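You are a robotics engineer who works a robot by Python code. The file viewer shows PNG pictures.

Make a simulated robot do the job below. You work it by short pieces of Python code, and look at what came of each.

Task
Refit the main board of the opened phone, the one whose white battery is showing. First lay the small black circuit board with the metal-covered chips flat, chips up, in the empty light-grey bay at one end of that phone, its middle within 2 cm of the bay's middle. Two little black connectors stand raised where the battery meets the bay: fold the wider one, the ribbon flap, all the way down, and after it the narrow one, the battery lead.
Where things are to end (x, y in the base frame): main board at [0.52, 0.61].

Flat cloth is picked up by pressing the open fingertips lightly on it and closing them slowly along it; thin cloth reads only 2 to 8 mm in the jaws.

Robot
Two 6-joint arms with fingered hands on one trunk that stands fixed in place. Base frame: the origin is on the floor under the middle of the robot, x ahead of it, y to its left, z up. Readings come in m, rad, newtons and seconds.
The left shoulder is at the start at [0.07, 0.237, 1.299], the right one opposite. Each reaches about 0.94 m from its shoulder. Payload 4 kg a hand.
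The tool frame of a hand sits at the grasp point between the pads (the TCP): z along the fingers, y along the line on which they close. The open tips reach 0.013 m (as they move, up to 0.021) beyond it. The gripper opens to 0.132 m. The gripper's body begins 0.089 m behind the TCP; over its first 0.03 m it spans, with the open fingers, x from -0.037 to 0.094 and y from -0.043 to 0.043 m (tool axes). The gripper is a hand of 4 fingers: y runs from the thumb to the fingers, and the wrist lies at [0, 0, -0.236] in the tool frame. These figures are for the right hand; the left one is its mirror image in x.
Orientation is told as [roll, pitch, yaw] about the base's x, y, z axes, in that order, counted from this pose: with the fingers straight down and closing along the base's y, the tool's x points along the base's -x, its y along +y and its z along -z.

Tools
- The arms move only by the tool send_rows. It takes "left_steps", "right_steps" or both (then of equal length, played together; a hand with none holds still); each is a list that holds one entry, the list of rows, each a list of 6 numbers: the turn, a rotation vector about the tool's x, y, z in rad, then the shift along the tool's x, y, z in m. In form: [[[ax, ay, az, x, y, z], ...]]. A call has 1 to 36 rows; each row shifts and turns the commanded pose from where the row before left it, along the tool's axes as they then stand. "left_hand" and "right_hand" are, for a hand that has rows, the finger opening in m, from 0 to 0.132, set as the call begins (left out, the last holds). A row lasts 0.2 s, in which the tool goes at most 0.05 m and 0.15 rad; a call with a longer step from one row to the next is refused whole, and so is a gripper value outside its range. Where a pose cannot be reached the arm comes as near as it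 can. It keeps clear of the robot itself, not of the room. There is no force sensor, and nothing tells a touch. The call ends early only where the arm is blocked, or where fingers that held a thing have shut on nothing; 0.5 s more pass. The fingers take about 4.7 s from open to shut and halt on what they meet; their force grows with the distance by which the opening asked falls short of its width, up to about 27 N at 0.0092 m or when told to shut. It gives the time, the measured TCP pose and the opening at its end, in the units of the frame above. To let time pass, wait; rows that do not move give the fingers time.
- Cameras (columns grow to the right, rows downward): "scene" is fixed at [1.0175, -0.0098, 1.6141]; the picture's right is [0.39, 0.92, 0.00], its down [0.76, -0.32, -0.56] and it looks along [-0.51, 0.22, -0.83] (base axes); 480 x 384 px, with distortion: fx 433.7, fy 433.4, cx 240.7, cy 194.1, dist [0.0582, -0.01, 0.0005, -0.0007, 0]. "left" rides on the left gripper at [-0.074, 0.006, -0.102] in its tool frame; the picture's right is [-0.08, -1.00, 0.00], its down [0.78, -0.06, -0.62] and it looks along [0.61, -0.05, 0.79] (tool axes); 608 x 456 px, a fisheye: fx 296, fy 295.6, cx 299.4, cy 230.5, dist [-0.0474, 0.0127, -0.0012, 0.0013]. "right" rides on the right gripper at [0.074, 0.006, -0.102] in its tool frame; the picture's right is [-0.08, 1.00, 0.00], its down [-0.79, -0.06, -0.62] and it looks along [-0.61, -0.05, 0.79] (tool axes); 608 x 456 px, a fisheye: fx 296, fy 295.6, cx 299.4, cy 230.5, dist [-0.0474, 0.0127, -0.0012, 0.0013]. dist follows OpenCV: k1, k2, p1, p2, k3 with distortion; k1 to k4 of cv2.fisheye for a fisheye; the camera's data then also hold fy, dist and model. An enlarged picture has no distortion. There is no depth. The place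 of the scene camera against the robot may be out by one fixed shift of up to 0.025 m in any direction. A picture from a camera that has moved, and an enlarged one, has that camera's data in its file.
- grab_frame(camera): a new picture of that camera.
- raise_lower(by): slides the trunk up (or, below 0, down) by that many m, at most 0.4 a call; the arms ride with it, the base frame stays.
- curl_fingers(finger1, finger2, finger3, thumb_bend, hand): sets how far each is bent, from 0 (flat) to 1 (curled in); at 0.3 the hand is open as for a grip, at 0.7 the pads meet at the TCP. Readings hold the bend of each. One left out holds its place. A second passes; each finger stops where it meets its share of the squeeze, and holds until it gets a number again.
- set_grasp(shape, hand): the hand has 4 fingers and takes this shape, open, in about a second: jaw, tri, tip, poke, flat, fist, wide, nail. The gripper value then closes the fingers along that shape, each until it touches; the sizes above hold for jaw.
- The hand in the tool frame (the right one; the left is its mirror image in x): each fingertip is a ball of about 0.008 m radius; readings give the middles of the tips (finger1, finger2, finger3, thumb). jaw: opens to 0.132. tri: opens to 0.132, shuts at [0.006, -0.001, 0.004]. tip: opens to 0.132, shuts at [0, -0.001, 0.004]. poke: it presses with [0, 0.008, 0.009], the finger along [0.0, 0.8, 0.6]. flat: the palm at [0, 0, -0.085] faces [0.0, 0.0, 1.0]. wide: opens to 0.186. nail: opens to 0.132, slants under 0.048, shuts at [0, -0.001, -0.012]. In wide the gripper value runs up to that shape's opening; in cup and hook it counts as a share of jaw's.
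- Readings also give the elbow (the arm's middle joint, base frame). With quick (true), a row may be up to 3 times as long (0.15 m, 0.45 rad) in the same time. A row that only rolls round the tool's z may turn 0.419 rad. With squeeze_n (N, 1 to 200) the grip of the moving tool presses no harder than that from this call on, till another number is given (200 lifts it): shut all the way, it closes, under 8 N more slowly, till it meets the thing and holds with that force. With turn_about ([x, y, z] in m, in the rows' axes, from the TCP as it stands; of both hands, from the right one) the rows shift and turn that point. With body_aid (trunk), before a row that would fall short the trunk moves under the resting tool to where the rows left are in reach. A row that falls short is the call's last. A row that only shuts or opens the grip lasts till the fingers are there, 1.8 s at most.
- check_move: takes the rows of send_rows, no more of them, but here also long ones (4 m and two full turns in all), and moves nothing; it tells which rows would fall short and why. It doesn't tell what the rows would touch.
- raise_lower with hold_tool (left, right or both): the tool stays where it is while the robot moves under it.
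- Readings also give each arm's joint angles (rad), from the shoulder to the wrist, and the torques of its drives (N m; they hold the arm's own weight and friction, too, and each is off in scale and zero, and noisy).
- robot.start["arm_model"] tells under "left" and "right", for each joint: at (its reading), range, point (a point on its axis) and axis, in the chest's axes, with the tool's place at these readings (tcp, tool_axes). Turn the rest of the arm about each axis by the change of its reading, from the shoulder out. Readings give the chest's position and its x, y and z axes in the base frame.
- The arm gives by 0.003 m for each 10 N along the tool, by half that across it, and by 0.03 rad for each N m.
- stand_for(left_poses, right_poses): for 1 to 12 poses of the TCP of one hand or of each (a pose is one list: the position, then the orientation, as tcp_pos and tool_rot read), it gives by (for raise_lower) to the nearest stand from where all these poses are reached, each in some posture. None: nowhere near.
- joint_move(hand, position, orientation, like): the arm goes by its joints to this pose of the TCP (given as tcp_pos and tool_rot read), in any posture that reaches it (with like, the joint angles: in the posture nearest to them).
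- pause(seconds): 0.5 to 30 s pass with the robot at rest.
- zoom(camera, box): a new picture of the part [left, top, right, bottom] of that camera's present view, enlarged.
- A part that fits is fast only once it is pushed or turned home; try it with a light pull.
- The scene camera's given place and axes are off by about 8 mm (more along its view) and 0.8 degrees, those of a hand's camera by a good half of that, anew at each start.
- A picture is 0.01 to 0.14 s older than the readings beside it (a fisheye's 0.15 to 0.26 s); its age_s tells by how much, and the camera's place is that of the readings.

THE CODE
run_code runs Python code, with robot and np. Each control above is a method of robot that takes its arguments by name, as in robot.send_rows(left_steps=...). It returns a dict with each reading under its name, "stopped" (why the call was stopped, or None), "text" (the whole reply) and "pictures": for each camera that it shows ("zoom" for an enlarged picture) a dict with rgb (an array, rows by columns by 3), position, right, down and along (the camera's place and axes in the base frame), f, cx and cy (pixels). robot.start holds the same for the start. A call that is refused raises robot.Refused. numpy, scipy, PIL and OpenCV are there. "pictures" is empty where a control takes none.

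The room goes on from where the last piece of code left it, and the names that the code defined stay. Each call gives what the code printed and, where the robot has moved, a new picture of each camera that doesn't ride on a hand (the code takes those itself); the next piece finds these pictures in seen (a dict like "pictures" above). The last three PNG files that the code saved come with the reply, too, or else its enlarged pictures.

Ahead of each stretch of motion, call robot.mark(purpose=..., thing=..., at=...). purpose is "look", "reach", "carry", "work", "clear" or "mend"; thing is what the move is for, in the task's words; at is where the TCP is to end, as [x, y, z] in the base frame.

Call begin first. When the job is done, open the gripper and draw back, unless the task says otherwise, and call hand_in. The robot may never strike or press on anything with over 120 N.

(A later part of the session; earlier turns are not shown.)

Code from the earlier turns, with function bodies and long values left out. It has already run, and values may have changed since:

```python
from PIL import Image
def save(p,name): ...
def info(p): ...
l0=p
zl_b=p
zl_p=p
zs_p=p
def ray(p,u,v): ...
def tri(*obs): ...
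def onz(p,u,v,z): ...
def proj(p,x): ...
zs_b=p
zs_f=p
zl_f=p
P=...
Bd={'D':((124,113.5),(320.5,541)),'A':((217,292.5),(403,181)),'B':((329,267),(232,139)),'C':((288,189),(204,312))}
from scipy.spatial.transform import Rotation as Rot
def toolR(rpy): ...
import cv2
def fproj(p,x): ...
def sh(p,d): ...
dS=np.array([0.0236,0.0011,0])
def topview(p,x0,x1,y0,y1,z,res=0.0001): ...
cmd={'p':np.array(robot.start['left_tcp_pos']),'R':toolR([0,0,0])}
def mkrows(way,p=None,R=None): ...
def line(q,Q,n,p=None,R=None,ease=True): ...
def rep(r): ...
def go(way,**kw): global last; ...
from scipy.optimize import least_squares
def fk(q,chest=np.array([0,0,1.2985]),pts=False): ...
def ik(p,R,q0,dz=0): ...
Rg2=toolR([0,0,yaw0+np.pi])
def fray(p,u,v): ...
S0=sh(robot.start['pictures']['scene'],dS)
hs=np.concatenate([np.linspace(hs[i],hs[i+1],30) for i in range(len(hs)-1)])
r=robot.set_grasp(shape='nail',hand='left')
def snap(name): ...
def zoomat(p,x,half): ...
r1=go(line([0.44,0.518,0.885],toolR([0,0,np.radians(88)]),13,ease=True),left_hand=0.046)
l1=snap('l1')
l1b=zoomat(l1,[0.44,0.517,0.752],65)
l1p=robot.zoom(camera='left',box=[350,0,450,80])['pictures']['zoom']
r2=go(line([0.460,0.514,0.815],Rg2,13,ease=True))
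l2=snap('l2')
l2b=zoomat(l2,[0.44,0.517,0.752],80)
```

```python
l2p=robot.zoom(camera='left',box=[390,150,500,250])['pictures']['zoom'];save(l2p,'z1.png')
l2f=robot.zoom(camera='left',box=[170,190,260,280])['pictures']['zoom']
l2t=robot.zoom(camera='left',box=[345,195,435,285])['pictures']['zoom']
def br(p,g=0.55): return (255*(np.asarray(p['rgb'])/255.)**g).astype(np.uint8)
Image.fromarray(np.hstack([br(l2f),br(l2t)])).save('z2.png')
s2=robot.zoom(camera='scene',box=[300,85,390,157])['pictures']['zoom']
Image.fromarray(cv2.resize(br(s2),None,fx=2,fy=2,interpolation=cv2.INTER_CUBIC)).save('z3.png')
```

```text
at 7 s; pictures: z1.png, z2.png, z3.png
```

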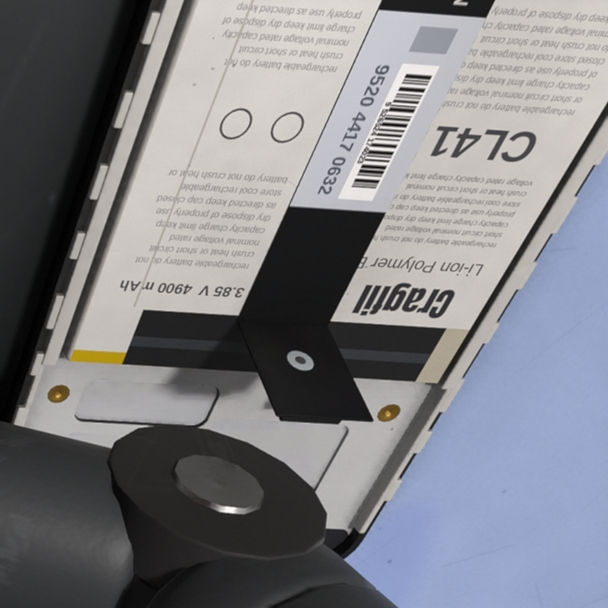

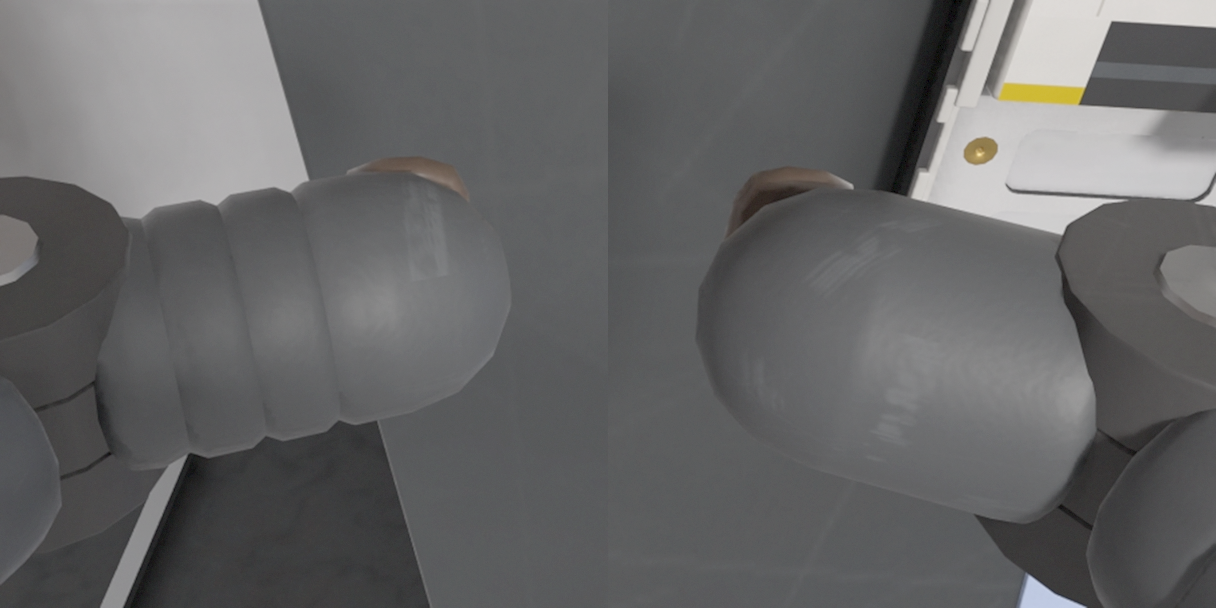

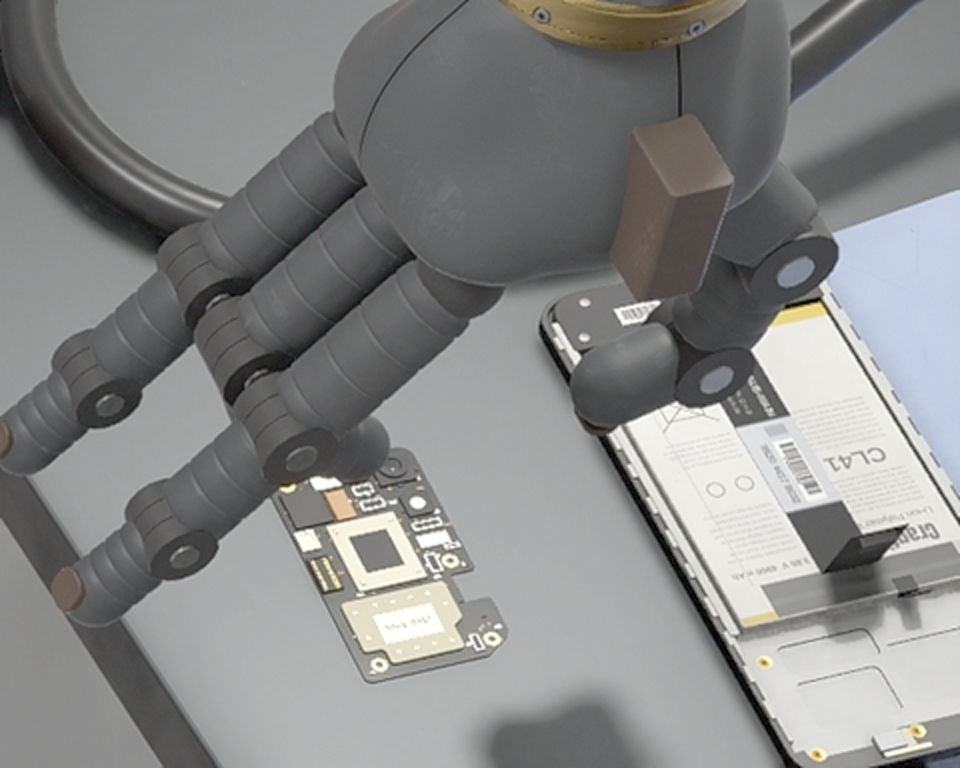

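```python
CAMT=np.array([-0.074,0.006,-0.102])
poses={}
def addpose(k,r): poses[k]=(np.array(r['left_tcp_pos']),toolR(r['left_tool_rot']))
addpose(0,robot.start);addpose(1,r1);addpose(2,r2)
for k,p in ((0,l0),(1,l1),(2,l2)): print(poses[k][1].T@(np.array(p['position'])-poses[k][0]))
obs=[]
def add(p,k,d):
    for n,uv in d.items(): obs.append((p,k,n,np.array(uv,float)))
nb=['bD','bA','bB','bC','s1','s2','s3','s4','r1','r2','r3','r4']
add(zl_b,0,dict(zip(nb,[(320.5,541),(403,181),(232,139),(204,312),(259,317),(337,335),(315,437),(240,421),(290.5,165.5),(380,287.5),(271,269),(392,234.5)])))
add(l1b,1,dict(zip(nb,[(157.5,387),(434,426),(465,285),(337.5,265.5),(338,318),(328,386.5),(246,375),(254,306),(447,337),(363,418.5),(374,326.5),(401,423.5)])))
add(l2b,2,dict(zip(nb,[(228.5,130.5),(218,478),(364,488),(382,358.5),(329.5,365),(252,360),(258,259),(340,265),(315,480),(220.5,404),(323,405.5),(219,444)])))
add(zs_b,'s',{'b'+k:Bd[k][0] for k in Bd})
add(zs_p,'s',{k:P[k][0] for k in P});add(zl_p,0,{k:P[k][1] for k in P})
add(zl_f,0,{'A':(557,272),'D':(123,158),'dot':(318,364),'lab-':(393,562),'lab+':(298,540),'ft+':(232,313),'ft-':(349,339),'lt+':(223,216),'lt-':(259,224),'lb-':(279,276),'lb+':(241,266),'fb-':(391,399),'fb+':(286,378),'yel':(501,340)})
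add(zs_f,'s',{'A':(79,320),'D':(417,241),'lab-':(112,97),'lab+':(191,78),'ft+':(295,113),'ft-':(209,133),'lt+':(331,212),'lt-':(302,219),'lb-':(279,224),'lb+':(309,216),'fb-':(164,187),'yel':(100,258)})
add(l1p,1,{'A':(167,461),'B':(309,486),'C':(372,315),'H':(435,97),'dot':(154,220),'lt+':(254,128),'lt-':(244,172),'ft+':(211,146),'ft-':(178,279),'fb-':(118,284),'yel':(138,408)})
add(l2p,2,{'A':(58.5,393.5),'D':(388.5,413),'dot':(300,360.5),'lab-':(291,207),'lab+':(379,213),'ft+':(373,421),'ft-':(275,415),'fb-':(238,320),'fb+':(329,325),'yel':(122,364)})
tipobs=[(l2f,2,np.array(r2['left_fingertips'][1]),(390,292)),(l2t,2,np.array(r2['left_fingertips'][3]),(232,333))]
def mv(p,dR,dt):
    q=dict(p);q['position']=np.array(p['position'])+dt
    for k in('right','down','along'): q[k]=dR@np.array(p[k])
    return q
def corr(p,pose,m,e=np.zeros(6)):
    t,R=pose;q=mv(p,Rot.from_rotvec(R@m[3:]).as_matrix(),R@m[:3])
    E=Rot.from_rotvec(e[3:]).as_matrix();return mv(q,E,E@(q['position']-t)+t+e[:3]-q['position'])
def BA(verbose=True):
    global mount,scn,perr,pts
    names=sorted({o[2] for o in obs});ks=list(poses)
    x0=np.r_[np.zeros(6),dS,np.zeros(3),np.zeros(6*len(ks)),np.concatenate([[onz(o[0],*o[3],0.755) for o in obs if o[2]==n][0] for n in names])]
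    def un(x): return x[:6],x[6:12],dict(zip(ks,x[12:12+6*len(ks)].reshape(-1,6))),dict(zip(names,x[12+6*len(ks):].reshape(-1,3)))
    def f(x):
        m,s,e,X=un(x);res=[m[:3]/0.004,m[3:]/0.008,s[:3]/0.02,s[3:]/0.014];cache={}
        for k in ks: res+=[e[k][:3]/0.0005,e[k][3:]/0.002]
        for p,k,n,uv in obs:
            if id(p) not in cache: cache[id(p)]=mv(p,Rot.from_rotvec(s[3:]).as_matrix(),s[:3]) if k=='s' else corr(p,poses[k],m,e[k])
            res.append((proj(cache[id(p)],X[n])-uv)/1.0)
        for p,k,t,uv in tipobs: res.append((proj(corr(p,poses[k],m),poses[k][0]+poses[k][1]@t)-uv)/8)
        return np.concatenate(res)
    s=least_squares(f,x0,x_scale=0.001,loss='soft_l1');mount,scn,perr,pts=un(s.x)
    sd=un(np.sqrt(np.diag(np.linalg.inv(s.jac.T@s.jac))))
    print('rms',np.sqrt(np.mean(s.fun**2)),'mount',mount,sd[0],'scene',scn,'tips',s.fun[-2*len(tipobs):])
    if verbose:
        for k in ks: print(k,perr[k])
        for n in names: print(n,pts[n],sd[3][n])
BA()
```

```text
[-0.0766  0.0052 -0.1001]
[-0.0737  0.0043 -0.1007]
[-0.0732  0.0066 -0.1004]
rms 0.8206548469653562 mount [ 0.0028  0.0007  0.0027  0.0027 -0.0055  0.0037] [0.001  0.0007 0.0011 0.0025 0.0034 0.0077] scene [ 0.0254  0.018   0.0003 -0.0091 -0.0015  0.0124] tips [-0.9075  0.1342  4.9148 -1.5788]
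0 [-0.0003 -0.0002  0.0001 -0.0007  0.001   0.0083]
1 [-0.0002  0.0004  0.      0.0019 -0.0003 -0.0143]
2 [ 0.0012 -0.0001 -0.0001 -0.0005 -0.0001 -0.0004]
A [0.5049 0.5824 0.751 ] [0.0009 0.0008 0.0017]
B [0.5339 0.579  0.751 ] [0.001  0.001  0.0018]
C [0.5369 0.6045 0.7514] [0.0011 0.0011 0.0018]
D [0.5117 0.6412 0.7514] [0.0012 0.0012 0.0017]
H [0.5374 0.6314 0.7512] [0.0012 0.0013 0.0018]
bA [0.4675 0.4989 0.7471] [0.0007 0.0005 0.0018]
bB [0.471  0.5279 0.7472] [0.0007 0.0005 0.0018]
bC [0.4454 0.531  0.7472] [0.0006 0.0005 0.0018]
bD [0.4083 0.5059 0.747 ] [0.0007 0.0005 0.0019]
dot [0.4916 0.6144 0.7632] [0.001  0.0009 0.0017]
fb+ [0.4898 0.6216 0.7562] [0.001  0.001  0.0017]
fb- [0.4887 0.6071 0.7552] [0.0009 0.0009 0.0017]
ft+ [0.4957 0.6213 0.7744] [0.001  0.001  0.0016]
ft- [0.4943 0.6064 0.7741] [0.0009 0.0009 0.0016]
lab+ [0.4705 0.6234 0.7555] [0.001  0.0009 0.0017]
lab- [0.4689 0.6095 0.7554] [0.0009 0.0008 0.0017]
lb+ [0.5017 0.6266 0.7533] [0.0011 0.0011 0.0017]
lb- [0.5011 0.6216 0.7529] [0.001  0.001  0.0017]
lt+ [0.5063 0.6258 0.7595] [0.0011 0.0011 0.0017]
lt- [0.5059 0.6208 0.7597] [0.001  0.001  0.0017]
r1 [0.4682 0.5181 0.7486] [0.0007 0.0005 0.0018]
r2 [0.4519 0.5008 0.7487] [0.0007 0.0005 0.0019]
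r3 [0.4531 0.5199 0.7488] [0.0006 0.0005 0.0018]
r4 [0.4599 0.4998 0.7484] [0.0007 0.0005 0.0019]
s1 [0.4457 0.5213 0.7485] [0.0006 0.0005 0.0018]
s2 [0.4441 0.5073 0.7485] [0.0006 0.0005 0.0019]
s3 [0.4271 0.5094 0.7485] [0.0006 0.0005 0.0019]
s4 [0.4287 0.5233 0.7487] [0.0006 0.0005 0.0019]
yel [0.4967 0.5904 0.7543] [0.0009 0.0008 0.0018]
at 7 s; pictures: none, as the robot has not moved
```

```python
l2n=snap('');info(l2n);l2b2=zoomat(l2,[0.44,0.517,0.752],80)
for k,p in ((0,l0),(1,l1),(1,l1b),(1,l1p),(2,l2),(2,l2b),(2,l2p),(2,l2n)):
    R=poses[k][1];print(k,R.T@(np.array(p['position'])-poses[k][0]),R.T@p['right'],R.T@p['along'],p['f'],p['cx'],p['cy'])
def ov(p,src):
    im=np.asarray(p['rgb']).astype(np.uint8).copy()
    for o in obs:
        if o[0] is src: cv2.drawMarker(im,tuple(int(round(a)) for a in o[3]),(255,0,0),0,7,1)
    return im
Image.fromarray(np.hstack([ov(l1b,l1b),ov(l2b2,l2b)])).save('z1.png')
```

```text
{'position': [0.3864, 0.5154, 0.9151], 'right': [0.0432, 0.999, 0.0026], 'down': [0.789, -0.0357, 0.6134], 'along': [0.6128, -0.0245, -0.7899], 'f': 296.0, 'cx': 299.4, 'cy': 230.5, 'fy': 295.6, 'dist': [-0.0474, 0.0127, -0.0012, 0.0013], 'model': 'fisheye', 'age_s': 0.17} (456, 608, 3)
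0 [-0.0766  0.0052 -0.1001] [-0.0781 -0.9969  0.0002] [ 0.6129 -0.0478  0.7887] 296.0 299.4 230.5
1 [-0.0737  0.0043 -0.1007] [-0.0779 -0.9969 -0.0004] [ 0.6143 -0.0483  0.7876] 296.0 299.4 230.5
1 [-0.0737  0.0043 -0.1007] [-0.0779 -0.9969 -0.0004] [ 0.6143 -0.0483  0.7876] 1118.9 315.0 765.9
1 [-0.0737  0.0043 -0.1007] [-0.0779 -0.9969 -0.0004] [ 0.6143 -0.0483  0.7876] 964.8 -167.8 1161.0
2 [-0.0732  0.0066 -0.1004] [-0.0753 -0.9971  0.0006] [ 0.6138 -0.0458  0.7882] 296.0 299.4 230.5
2 [-0.0732  0.0066 -0.1004] [-0.0753 -0.9971  0.0006] [ 0.6138 -0.0458  0.7882] 896.9 281.6 673.0
2 [-0.0732  0.0066 -0.1004] [-0.0753 -0.9971  0.0006] [ 0.6138 -0.0458  0.7882] 1122.7 -357.2 452.3
2 [-0.0732  0.0066 -0.1004] [-0.0753 -0.9971  0.0006] [ 0.6138 -0.0458  0.7882] 296.0 299.4 230.5
at 7 s; pictures: z1.png
```

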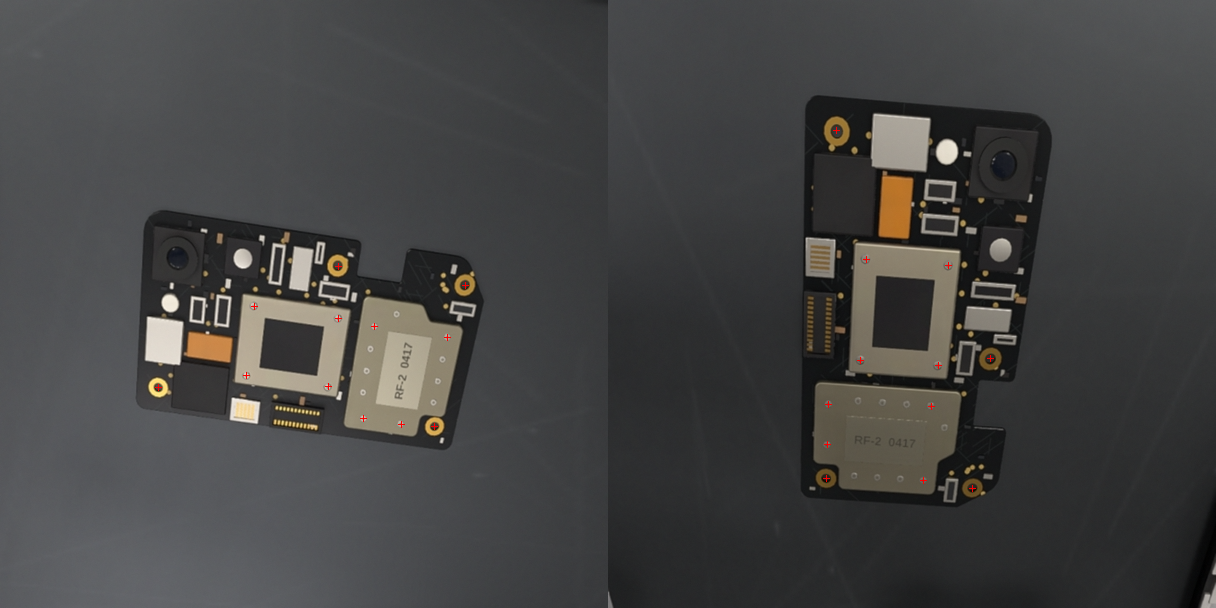

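```python
lagv={1:np.r_[0.027,-0.0046,-0.048,0,0,1.536],2:np.r_[0.02,-0.004,-0.07,0,0,1.484]}
RC=np.array([[-0.078,-0.9969,0.0],[0.7858,-0.0615,-0.6155],[0.6136,-0.048,0.7881]]);U_,_,V_=np.linalg.svd(RC);RC=U_@V_
def corr(p,pose,m,e=np.zeros(6)):
    t,R=pose;t=t+e[:3];R=Rot.from_rotvec(e[3:]).as_matrix()@R;q=dict(p)
    q['position']=t+R@(CAMT+m[:3]);A=R@Rot.from_rotvec(m[3:]).as_matrix()
    for i,k in enumerate(('right','down','along')): q[k]=A@RC[i]
    return q
def BA(verbose=True):
    global mount,scn,perr,pts
    names=sorted({o[2] for o in obs});ks=list(poses);n0=12+7*len(ks)
    x0=np.r_[np.zeros(6),dS,np.zeros(3),np.zeros(7*len(ks)),np.concatenate([[onz(o[0],*o[3],0.755) for o in obs if o[2]==n][0] for n in names])]
    def un(x): return x[:6],x[6:12],dict(zip(ks,x[12:n0].reshape(-1,7))),dict(zip(names,x[n0:].reshape(-1,3)))
    def tot(e,k): return e[k][:6]-e[k][6]*lagv.get(k,np.zeros(6))
    def f(x):
        m,s,e,X=un(x);res=[m[:3]/0.004,m[3:]/0.008,s[:3]/0.02,s[3:]/0.014];cache={}
        for k in ks: res+=[e[k][:3]/0.0005,e[k][3:6]/0.002,e[k][6:]/0.02]
        for p,k,n,uv in obs:
            if id(p) not in cache: cache[id(p)]=mv(p,Rot.from_rotvec(s[3:]).as_matrix(),s[:3]) if k=='s' else corr(p,poses[k],m,tot(e,k))
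            res.append((proj(cache[id(p)],X[n])-uv)/1.0)
        for p,k,t,uv in tipobs: res.append((proj(corr(p,poses[k],m),poses[k][0]+poses[k][1]@t)-uv)/8)
        return np.concatenate(res)
    s=least_squares(f,x0,x_scale=0.001,loss='soft_l1');mount,scn,e,pts=un(s.x);perr={k:tot(e,k) for k in ks}
    sd=un(np.sqrt(np.diag(np.linalg.inv(s.jac.T@s.jac))))
    print('rms',np.sqrt(np.mean(s.fun**2)),'mount',mount,sd[0],'scene',scn,'tips',s.fun[-2*len(tipobs):])
    for k in ks: print(k,e[k])
    if verbose:
        for n in names: print(n,pts[n],sd[3][n])
BA()
for p,k,t,uv in tipobs:
    q=corr(p,poses[k],mount);w=poses[k][0]+poses[k][1]@t;print(proj(q,w),uv,q['f']*0.008/np.linalg.norm(w-q['position']))
```

```text
rms 0.5068753738870605 mount [ 0.002   0.0011  0.0026  0.0028 -0.0045  0.002 ] [0.0008 0.0007 0.001  0.0024 0.0033 0.0068] scene [ 0.0199  0.0152 -0.0001 -0.0079 -0.0004  0.0062] tips [-1.0433  0.1222  2.2706 -1.388 ]
0 [-0.0003 -0.0001  0.0001 -0.0003  0.0008 -0.0001  0.    ]
1 [-0.0001  0.0002 -0.      0.0011 -0.0005 -0.      0.0158]
2 [ 0.0005 -0.0001 -0.0001 -0.0004  0.0001 -0.0002  0.0083]
A [0.503  0.5828 0.7537] [0.0008 0.0008 0.0016]
B [0.5319 0.5792 0.7536] [0.0009 0.0009 0.0017]
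C [0.5351 0.6046 0.7541] [0.001  0.001  0.0017]
D [0.5102 0.6414 0.7542] [0.001  0.0011 0.0017]
H [0.5358 0.6314 0.7539] [0.0011 0.0012 0.0017]
bA [0.4651 0.4998 0.7496] [0.0006 0.0005 0.0017]
bB [0.4688 0.5287 0.7498] [0.0005 0.0005 0.0017]
bC [0.4433 0.5319 0.7497] [0.0005 0.0004 0.0017]
bD [0.406  0.5072 0.7494] [0.0005 0.0005 0.0018]
dot [0.49   0.6148 0.7659] [0.0008 0.0009 0.0016]
fb+ [0.4882 0.622  0.7589] [0.0009 0.0009 0.0016]
fb- [0.487  0.6076 0.7579] [0.0008 0.0008 0.0016]
ft+ [0.4942 0.6217 0.777 ] [0.0009 0.0009 0.0015]
ft- [0.4926 0.6068 0.7767] [0.0008 0.0008 0.0015]
lab+ [0.4689 0.624  0.7583] [0.0008 0.0009 0.0016]
lab- [0.4672 0.6101 0.7581] [0.0008 0.0008 0.0016]
lb+ [0.5001 0.627  0.756 ] [0.0009 0.001  0.0016]
lb- [0.4995 0.6219 0.7556] [0.0009 0.0009 0.0016]
lt+ [0.5047 0.6261 0.7622] [0.001  0.001  0.0016]
lt- [0.5043 0.6211 0.7624] [0.0009 0.0009 0.0016]
r1 [0.4659 0.5189 0.7511] [0.0005 0.0004 0.0017]
r2 [0.4495 0.5017 0.7511] [0.0005 0.0004 0.0017]
r3 [0.4509 0.5208 0.7512] [0.0005 0.0004 0.0017]
r4 [0.4575 0.5007 0.7509] [0.0005 0.0005 0.0017]
s1 [0.4435 0.5223 0.751 ] [0.0005 0.0004 0.0017]
s2 [0.4417 0.5083 0.751 ] [0.0005 0.0004 0.0017]
s3 [0.4248 0.5105 0.7509] [0.0005 0.0004 0.0018]
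s4 [0.4265 0.5244 0.7511] [0.0005 0.0004 0.0017]
yel [0.4949 0.5908 0.7569] [0.0008 0.0008 0.0017]
[381.6537 292.9774] (390, 292) 121.83600988536094
[250.1647 321.8956] (232, 333) 115.66113868319674
at 7 s; pictures: none, as the robot has not moved
```

```python
def line(q,Q,n,p=None,R=None,ease=True):
    p=cmd['p'] if p is None else p;R=cmd['R'] if R is None else R
    rv=Rot.from_matrix(R.T@Q).as_rotvec();w=[]
    for i in range(1,n+1):
        t=i/n
        if ease: t=3*t*t-2*t**3
        w.append((p+(np.array(q)-p)*t,R@Rot.from_rotvec(rv*t).as_matrix()))
    return w
r3=go(line([0.4601,0.5144,0.758],Rg2,7))
addpose(3,r3);lagv[3]=np.r_[0,0,-0.02,0,0,0]
l3=snap('');save(l3,'z1.png')
l3b=zoomat(l3,[0.44,0.517,0.752],115);save(l3b,'z2.png')
l3p=zoomat(l3,[0.50,0.612,0.76],45);save(l3p,'z3.png')
```

```text
stopped None t 8.6 tcp [0.4605, 0.5145, 0.7575] cmd [0.4601 0.5144 0.758 ] rot [-0.002, -0.004, 3.019] w 0.0476
 tips [[-0.0233, 0.101, -0.0106], [-0.0002, 0.0309, -0.0111], [0.0222, 0.1011, -0.011], [-0.0004, -0.0331, -0.012]] bend [0.02, 0.6, 0.02, 0.42]
 q [0.08, 0.691, 0.0, 1.438, -2.454, 1.552, 1.365] tau [10.58, 14.27, -0.57, 6.86, -0.12, 0.11, 0.16]
at 9 s; pictures: scene, z1.png, z2.png, z3.png
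```

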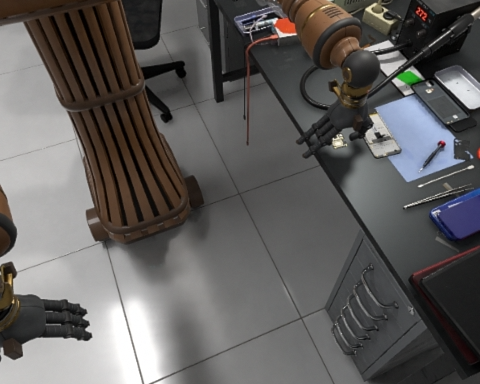

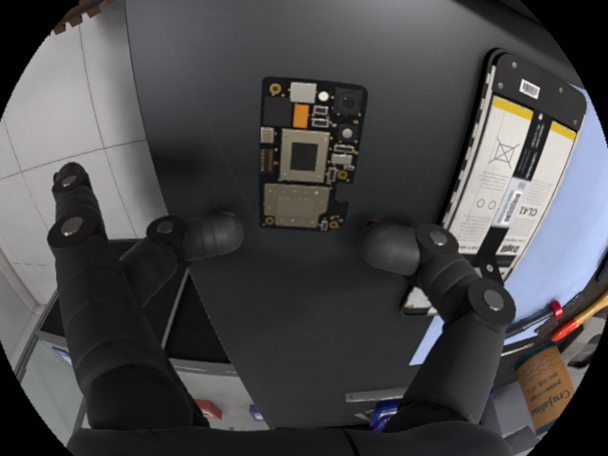

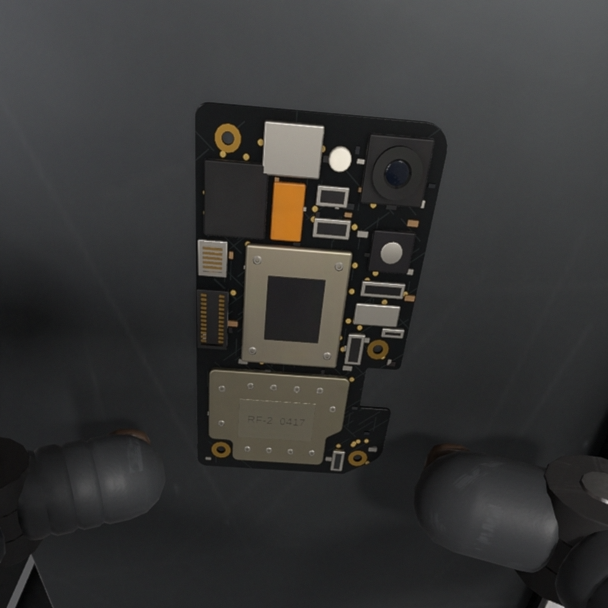

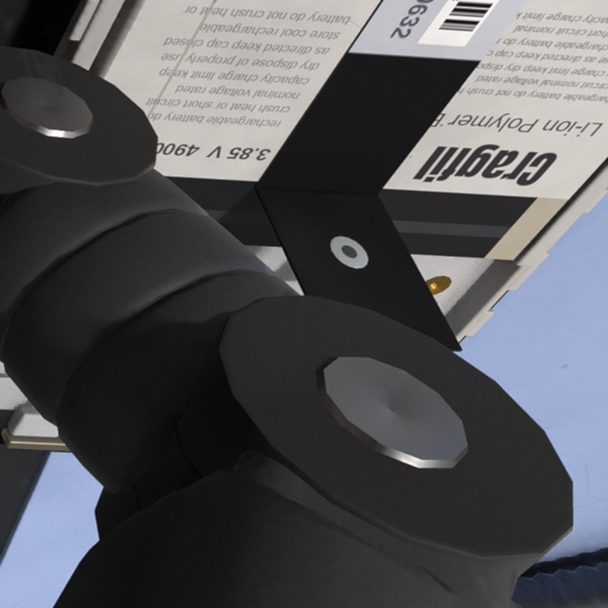

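```python
add(l3b,3,dict(zip(nb,[(227.5,138),(221,449.5),(357.5,458),(377.5,349.5),(327.5,355.5),(252.5,351),(257,260.5),(339,266),(312,452),(222,388),(319.5,390),(221,423)])))
add(l3p,3,{'dot':(349.5,252),'fb-':(256,187),'fb+':(381,193),'lab-':(351,53),'lab+':(479,61),'ft+':(462,350),'D':(438,285)})
BA()
q=corr(l3,poses[3],mount);t,R=poses[3]
for n,uv,hw in [('thumb kn',(437,236),0.0125),('thumb kn2',(493,300),0.0135),('fing kn',(165,226),0.010),('f1 kn',(68,180),0.033),('f1 kn2',(72,226),0.034)]:
    o,d=fray(q,*uv);o=R.T@(o-t);d=R.T@d;print(n,o+d*(-hw-o[0])/d[0])
q=corr(l3b,poses[3],mount)
for n,uv in [('fnail',(131,432)),('fnail',(150,440)),('tnail',(447,445)),('tnail',(428,453))]:
    o,d=ray(q,*uv);o=R.T@(o-t);d=R.T@d;print(n,[o+d*(-hw-o[0])/d[0] for hw in (0.003,0.005)])
q=corr(l3,poses[3],mount,perr[3])
for uv in [(441,222),(452,190)]:
    o,d=fray(q,*uv);print([o+d*(z-o[2])/d[2] for z in (0.753,0.757)])
```

```text
rms 0.5297761983613813 mount [ 0.0014  0.0009  0.0021  0.0017 -0.0033  0.0021] [0.0006 0.0006 0.0009 0.0022 0.0028 0.0068] scene [ 0.025   0.0128  0.0013 -0.0072  0.0021  0.0067] tips [-0.9716  0.1703  1.5186 -1.3124]
0 [-0.0003 -0.0001  0.0002 -0.0002  0.0008  0.0014 -0.    ]
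1 [-0.0001  0.0002 -0.      0.0012 -0.0007 -0.0001  0.0146]
2 [ 0.0008 -0.0001 -0.0006 -0.0004  0.0003 -0.0004  0.0067]
3 [-0.0001 -0.      0.0002 -0.0001 -0.0003 -0.0011  0.0068]
A [0.5033 0.5833 0.7529] [0.0007 0.0007 0.0013]
B [0.5323 0.5797 0.7528] [0.0008 0.0008 0.0013]
C [0.5355 0.6052 0.7532] [0.0009 0.0009 0.0013]
D [0.5104 0.6423 0.7533] [0.001  0.0009 0.0013]
H [0.5362 0.6322 0.7531] [0.001  0.001  0.0014]
bA [0.4653 0.4998 0.749 ] [0.0005 0.0004 0.0013]
bB [0.469  0.5289 0.7492] [0.0005 0.0004 0.0013]
bC [0.4434 0.5321 0.7492] [0.0004 0.0004 0.0013]
bD [0.406  0.5072 0.7491] [0.0004 0.0004 0.0014]
dot [0.4902 0.6154 0.7651] [0.0008 0.0007 0.0012]
fb+ [0.4884 0.6227 0.7578] [0.0008 0.0007 0.0013]
fb- [0.4872 0.6081 0.7571] [0.0007 0.0007 0.0013]
ft+ [0.4944 0.6224 0.7763] [0.0008 0.0007 0.0012]
ft- [0.4928 0.6074 0.776 ] [0.0007 0.0007 0.0012]
lab+ [0.4689 0.6247 0.7576] [0.0008 0.0007 0.0013]
lab- [0.4673 0.6107 0.7574] [0.0007 0.0006 0.0013]
lb+ [0.5003 0.6277 0.7552] [0.0009 0.0008 0.0013]
lb- [0.4997 0.6226 0.7549] [0.0009 0.0008 0.0013]
lt+ [0.5049 0.6268 0.7615] [0.0009 0.0008 0.0013]
lt- [0.5045 0.6218 0.7617] [0.0009 0.0008 0.0013]
r1 [0.4661 0.519  0.7504] [0.0005 0.0004 0.0013]
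r2 [0.4497 0.5017 0.7505] [0.0005 0.0004 0.0013]
r3 [0.451  0.5209 0.7505] [0.0004 0.0004 0.0013]
r4 [0.4577 0.5007 0.7504] [0.0005 0.0004 0.0013]
s1 [0.4436 0.5224 0.7505] [0.0004 0.0004 0.0013]
s2 [0.4419 0.5083 0.7505] [0.0004 0.0004 0.0013]
s3 [0.4248 0.5105 0.7505] [0.0004 0.0004 0.0014]
s4 [0.4265 0.5245 0.7505] [0.0004 0.0004 0.0013]
yel [0.4951 0.5913 0.7562] [0.0007 0.0007 0.0013]
thumb kn [-0.0125 -0.0498 -0.0205]
thumb kn2 [-0.0135 -0.0593 -0.0535]
fing kn [-0.01    0.0507 -0.0209]
f1 kn [-0.033   0.0857 -0.0273]
f1 kn2 [-0.034   0.0618 -0.0536]
fnail [array([-0.003 ,  0.0306, -0.0007]), array([-0.005 ,  0.0299, -0.0036])]
fnail [array([-0.003 ,  0.0266, -0.003 ]), array([-0.005 ,  0.026 , -0.0058])]
tnail [array([-0.003 , -0.031 ,  0.0014]), array([-0.005 , -0.0299, -0.0015])]
tnail [array([-0.003 , -0.0266, -0.0017]), array([-0.005 , -0.0257, -0.0045])]
[array([0.4669, 0.5812, 0.753 ]), array([0.4639, 0.5787, 0.757 ])]
[array([0.449 , 0.5828, 0.753 ]), array([0.4467, 0.5803, 0.757 ])]
at 9 s; pictures: none, as the robot has not moved
```

```python
r4=go(line([0.4597,0.5143,0.7460],Rg2,4))
l4=snap('');l4b=zoomat(l4,[0.455,0.515,0.75],115);Image.fromarray(br(l4b,.7)).save('z1.png')
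s4=robot.zoom(camera='scene',box=[310,110,380,166])['pictures']['zoom']
Image.fromarray(cv2.resize(br(s4),None,fx=2,fy=2,interpolation=cv2.INTER_CUBIC)).save('z2.png')
```

```text
stopped None t 9.8 tcp [0.4596, 0.5126, 0.7463] cmd [0.4597 0.5143 0.746 ] rot [-0.003, -0.003, 3.019] w 0.0437
 tips [[-0.0233, 0.101, -0.0106], [-0.0002, 0.0309, -0.0111], [0.0222, 0.1011, -0.011], [0.0003, -0.032, -0.0124]] bend [0.02, 0.6, 0.02, 0.42]
 q [0.084, 0.674, 0.0, 1.412, -2.473, 1.532, 1.349] tau [9.92, 13.65, -0.48, 6.54, -0.09, -0.15, 0.17]
at 10 s; pictures: scene, z1.png, z2.png
```

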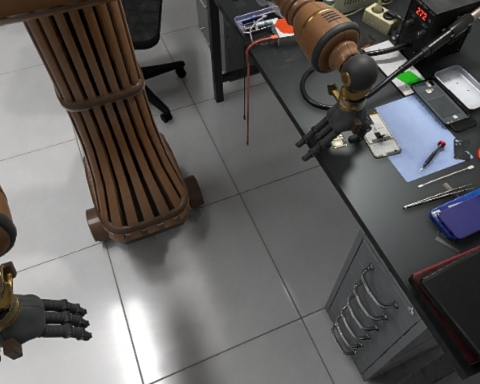

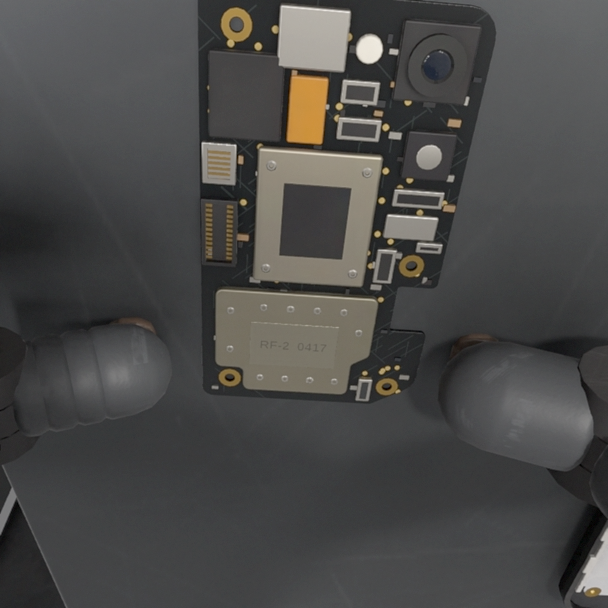

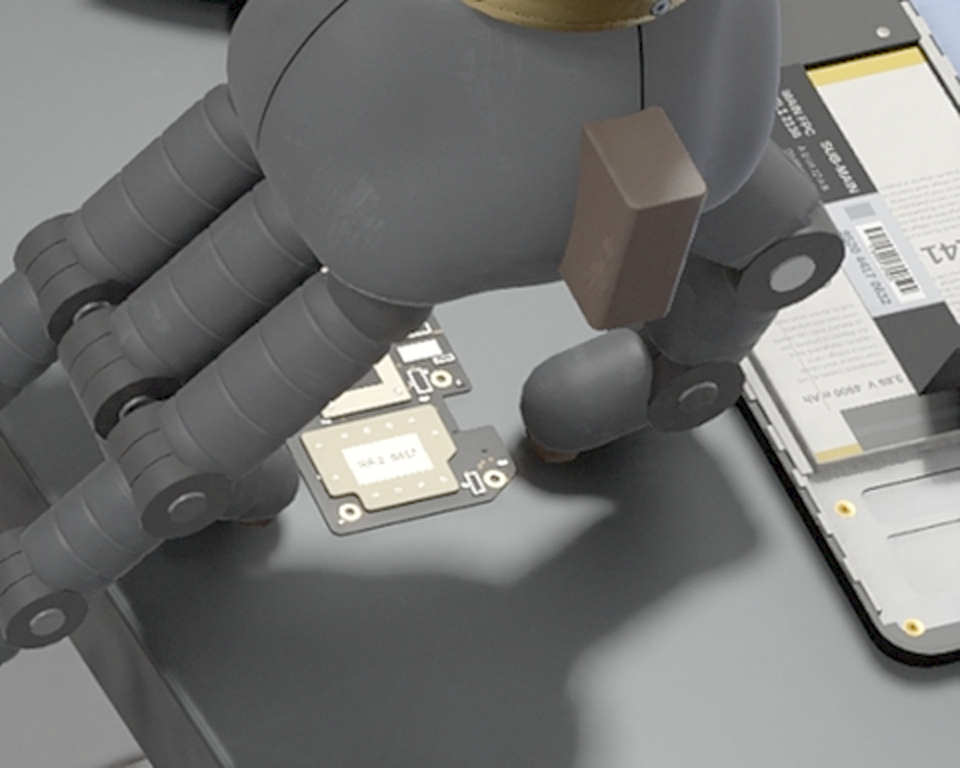

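```python
def frame2(A,D):
    v=(D-A);v[2]=0;v/=np.linalg.norm(v);u=np.cross(v,[0,0,1.]);return A.copy(),np.stack([u,v,[0,0,1.]],1)
bo,bR=frame2(pts['bA'],pts['bD']);BM={n:bR.T@(pts[n]-bo) for n in nb}
po,pR=frame2(pts['A'],pts['D']);PM={n:pR.T@(pts[n]-po) for n in pts if n not in nb}
print(BM);print(PM)
def pnp(q,model,d,t0,R0_):
    def f(x):
        R=Rot.from_rotvec(x[3:]).as_matrix()@R0_;return np.concatenate([proj(q,t0+x[:3]+R@model[n])-uv for n,uv in d.items()])
    s=least_squares(f,np.zeros(6),x_scale=0.001);return t0+s.x[:3],Rot.from_rotvec(s.x[3:]).as_matrix()@R0_,np.sqrt(np.mean(s.fun**2))
I0=(np.zeros(3),np.eye(3))
d=dict(zip(nb,[(236,24),(230,377.5),(387,387),(411.5,266.5),(353.5,274),(266,268.5),(271.5,165.5),(367.5,173),(334,380.5),(231.5,305.5),(344,311.5),(230,348.5)]))
tb,Rb,e=pnp(corr(l4b,I0,mount),BM,d,Rg2.T@(bo-cmd['p']),Rg2.T@bR);print(tb,Rb,e,'TCP in board',-Rb.T@tb)
l4f=robot.zoom(camera='left',box=[170,190,260,280])['pictures']['zoom']
l4t=robot.zoom(camera='left',box=[345,195,435,285])['pictures']['zoom']
Image.fromarray(np.hstack([br(l4f),br(l4t)])).save('z2.png')
```

```text
{'bD': array([-0.    ,  0.0598,  0.0001]), 'bA': array([0., 0., 0.]), 'bB': array([ 0.0293, -0.    ,  0.0001]), 'bC': array([0.0293, 0.0258, 0.0002]), 's1': array([0.0197, 0.0244, 0.0014]), 's2': array([0.0056, 0.0243, 0.0015]), 's3': array([0.0056, 0.0415, 0.0014]), 's4': array([0.0197, 0.0415, 0.0015]), 'r1': array([0.0192, 0.0016, 0.0013]), 'r2': array([-0.    ,  0.0158,  0.0014]), 'r3': array([0.0192, 0.0168, 0.0015]), 'r4': array([-0.    ,  0.0077,  0.0014])}
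{'A': array([0., 0., 0.]), 'B': array([ 0.0293, -0.    , -0.0001]), 'C': array([0.0294, 0.0257, 0.0003]), 'D': array([0.    , 0.0595, 0.0004]), 'H': array([0.0268, 0.0526, 0.0001]), 'dot': array([-0.0168,  0.0303,  0.0122]), 'fb+': array([-0.0195,  0.0374,  0.0049]), 'fb-': array([-0.0189,  0.0227,  0.0042]), 'ft+': array([-0.0135,  0.0377,  0.0234]), 'ft-': array([-0.0132,  0.0227,  0.0231]), 'lab+': array([-0.0391,  0.037 ,  0.0046]), 'lab-': array([-0.039 ,  0.0229,  0.0044]), 'lb+': array([-0.0083,  0.0437,  0.0023]), 'lb-': array([-0.0083,  0.0386,  0.0019]), 'lt+': array([-0.0036,  0.0434,  0.0085]), 'lt-': array([-0.0034,  0.0384,  0.0087]), 'yel': array([-0.0091,  0.007 ,  0.0033])}
[ 0.0068  0.0134 -0.0028] [[-0.0002 -1.     -0.0026]
 [-0.9999  0.0001  0.0135]
 [-0.0135  0.0026 -0.9999]] 0.93409089895048 TCP in board [ 0.0134  0.0068 -0.0029]
at 10 s; pictures: z2.png
```

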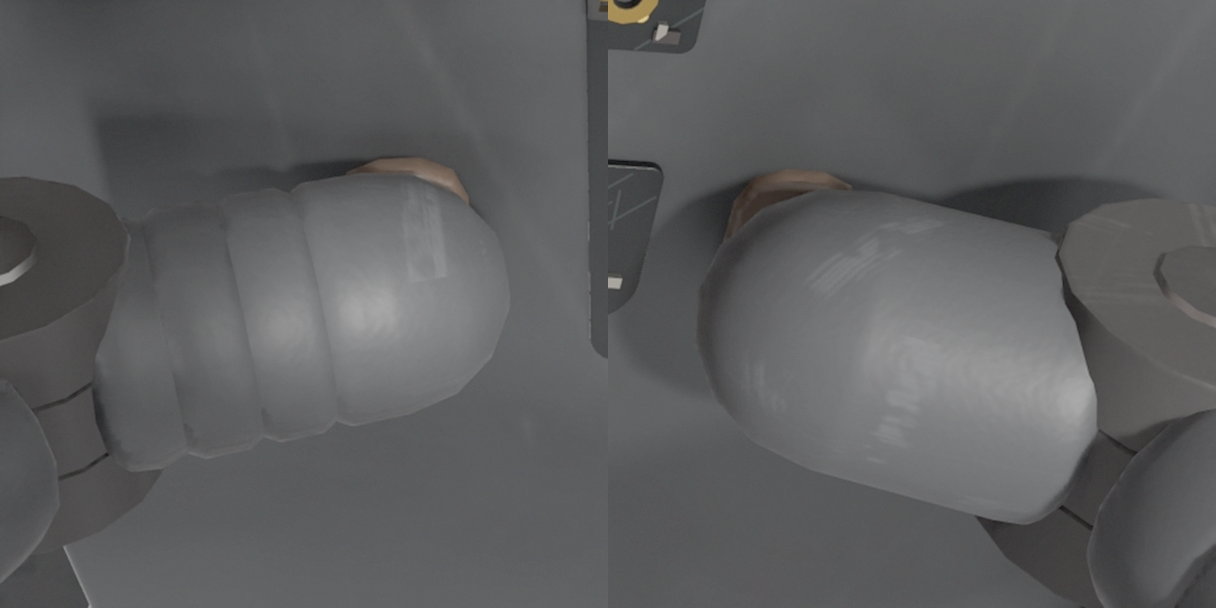

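```python
pg=np.array([0.4595,0.5143,0.7452])
r5=go([(pg,Rg2),(pg,Rg2)],left_hand=0.0,squeeze_n=5)
def look(x,half=115,sbox=[310,110,380,166]):
    l=snap('');lb=zoomat(l,x,half);Image.fromarray(br(lb,.7)).save('z1.png')
    s=robot.zoom(camera='scene',box=sbox)['pictures']['zoom']
    Image.fromarray(cv2.resize(br(s,.7),None,fx=2,fy=2,interpolation=cv2.INTER_CUBIC)).save('z2.png');return l,lb,s
l5,l5b,s5=look([0.45,0.515,0.75])
```

```text
stopped None t 11.5 tcp [0.4607, 0.5138, 0.7464] cmd [0.4595 0.5143 0.7452] rot [-0.002, -0.002, 3.018] w 0.0329
 tips [[-0.0228, 0.0866, -0.0012], [0.0002, 0.0229, -0.0118], [0.0233, 0.0879, -0.0009], [0.0001, -0.0272, -0.0128]] bend [0.18, 0.66, 0.18, 0.46]
 q [0.08, 0.674, 0.0, 1.412, -2.471, 1.529, 1.349] tau [8.69, 13.69, 0.28, 5.51, -0.22, 0.1, 0.14]
at 12 s; pictures: scene, z1.png, z2.png
```

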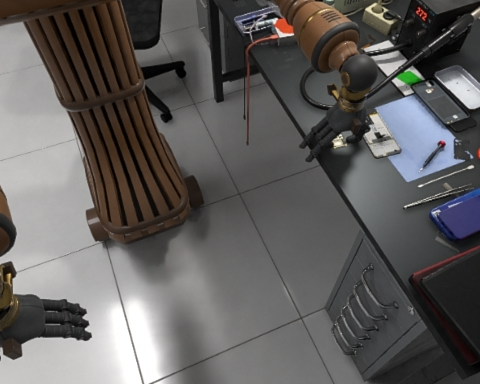

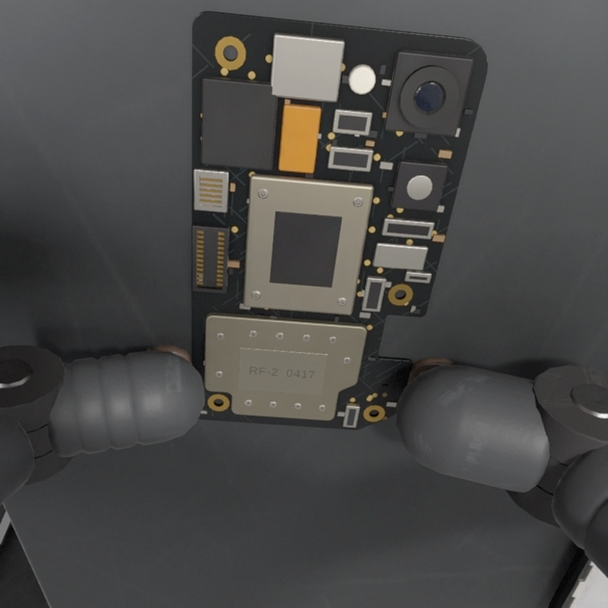

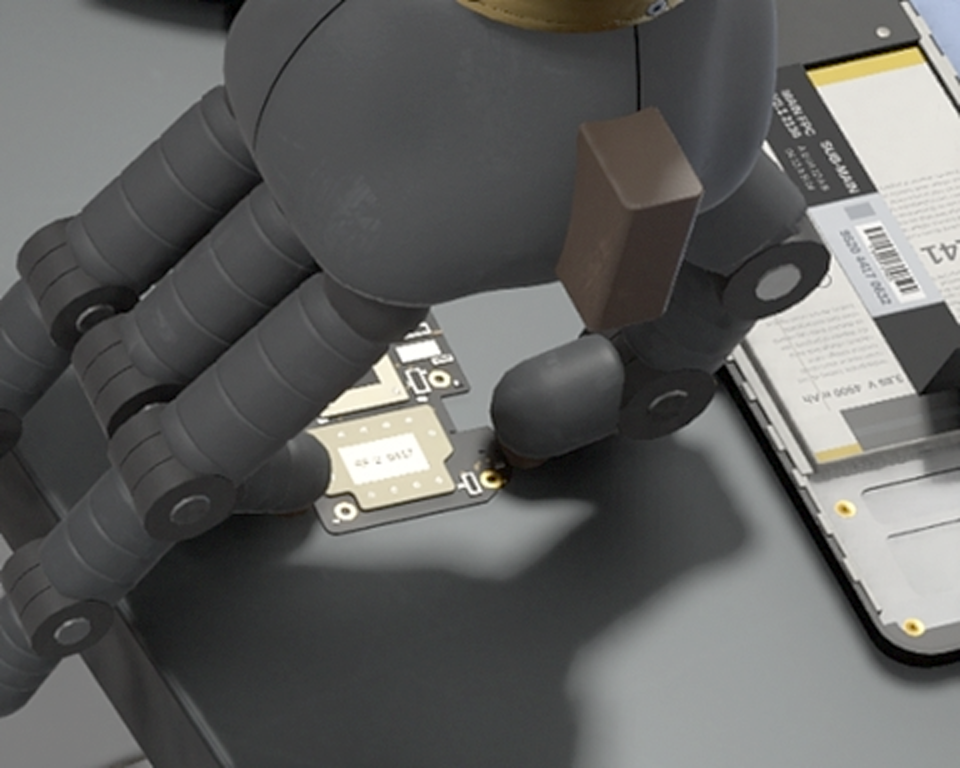

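```python
robot.mark(purpose='carry',thing='main board',at=[0.518,0.589,0.755])
r6=go([(pg+[0,0,h],Rg2) for h in (0.004,0.011,0.019,0.024)])
l6,l6b,s6=look([0.45,0.515,0.772])
```

```text
stopped None t 12.7 tcp [0.4605, 0.5144, 0.7695] cmd [0.4595 0.5143 0.7692] rot [-0.002, -0.003, 3.02] w 0.0321
 tips [[-0.0228, 0.0813, 0.0018], [-0.0006, 0.0225, -0.0102], [0.0229, 0.0815, 0.0015], [0.0001, -0.0272, -0.0128]] bend [0.23, 0.66, 0.23, 0.47]
 q [0.075, 0.71, 0.0, 1.47, -2.436, 1.571, 1.382] tau [10.76, 14.95, -0.42, 6.45, 0.09, 0.25, 0.12]
at 13 s; pictures: scene, z1.png, z2.png
```

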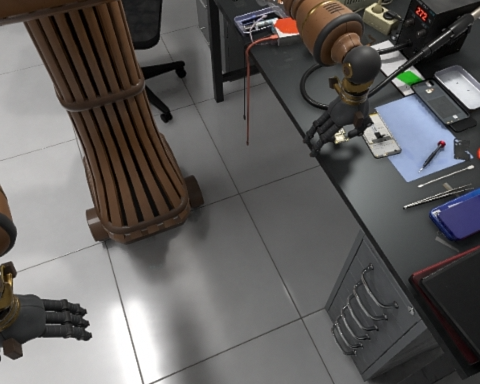

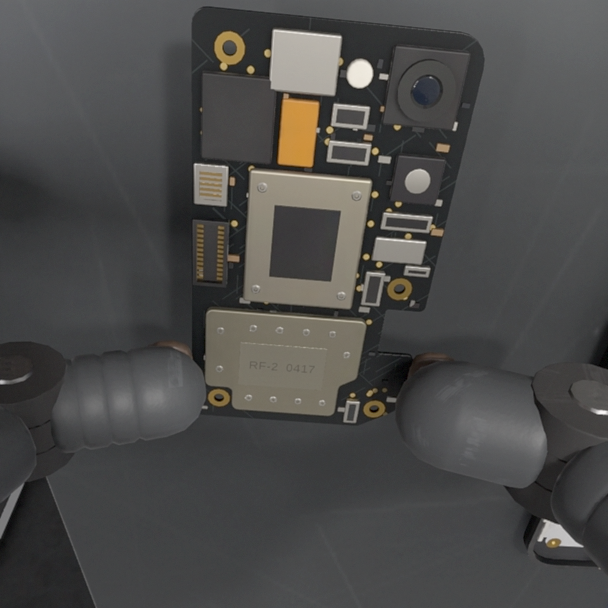

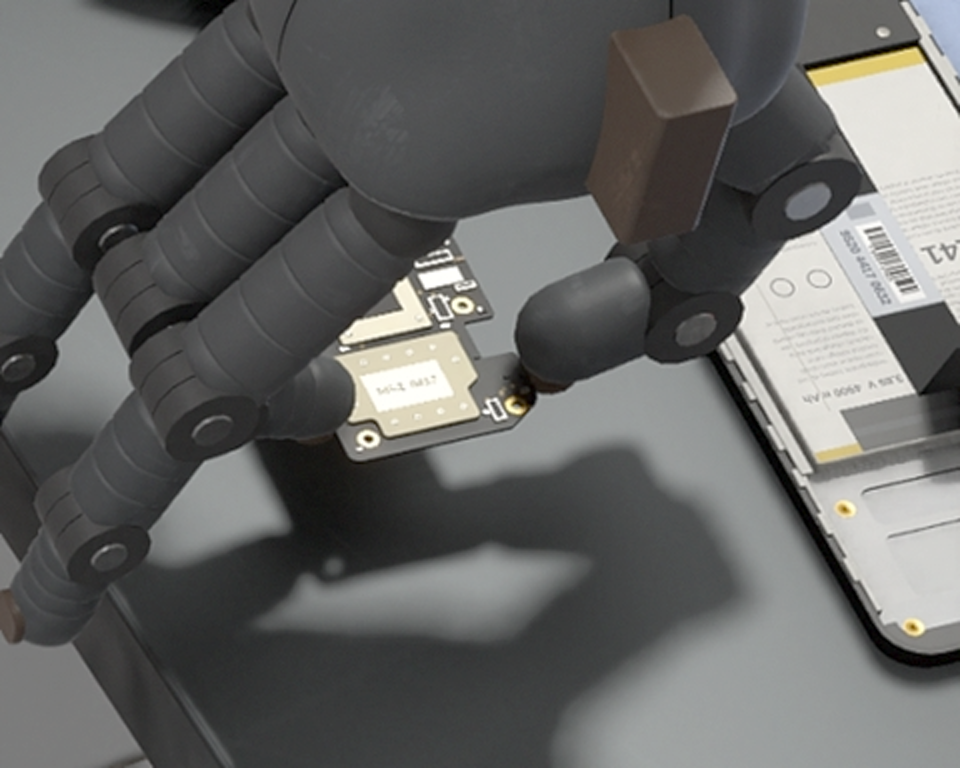

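```python
d6=dict(zip(nb,[(229.5,48),(219,397),(374,409),(399,289),(341,296),(256.5,290.5),(262,188),(356.5,196),(321.5,403),(220.5,329.5),(332.5,335),(219.5,368)])))
tb,Rb,e=pnp(corr(l6b,I0,mount),BM,d6,tb,Rb);print(tb,Rb,e,'TCP in board',-Rb.T@tb)
def tcp_for(du=0,dv=0,dz=0,R=Rp2):
    c=np.array([0.0146,0.0298,0]);return po+pR@(c+[du,dv,dz])-R@(tb+Rb@c)
print(tcp_for(),pR.T@Rp2@Rb)
p0=cmd['p'].copy();p2=tcp_for(0.003,0,0);p2[2]=0.780;p1=np.array([0.512,0.525,0.795])
n=17;wayc=[]
for i in range(1,n+1):
    t=i/n;s=3*t*t-2*t**3;a=min(1,t*1.0);a=3*a*a-2*a**3
    wayc.append(((1-s)**2*p0+2*s*(1-s)*p1+s*s*p2,toolR([0,0,yaw0+np.pi-a*np.pi/2])))
for p,R in wayc:
    c=[pR.T@(p+R@(tb+Rb@np.array([-0.0047,v,0]))-po) for v in (-0.004,0.064)];print(p,c[0],c[1],p+R@[-0.023,0.1,0])
print(robot.check_move(left_steps=[mkrows(wayc)[0]])['text'], np.abs(np.array(mkrows(wayc)[0])).max(0))
```

```text
Traceback (most recent call last):
  File "code21", line 1
    d6=dict(zip(nb,[(229.5,48),(219,397),(374,409),(399,289),(341,296),(256.5,290.5),(262,188),(356.5,196),(321.5,403),(220.5,329.5),(332.5,335),(219.5,368)])))
                                                                                                                                                               ^
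SyntaxError: unmatched ')'
at 13 s; pictures: none, as the robot has not moved
```

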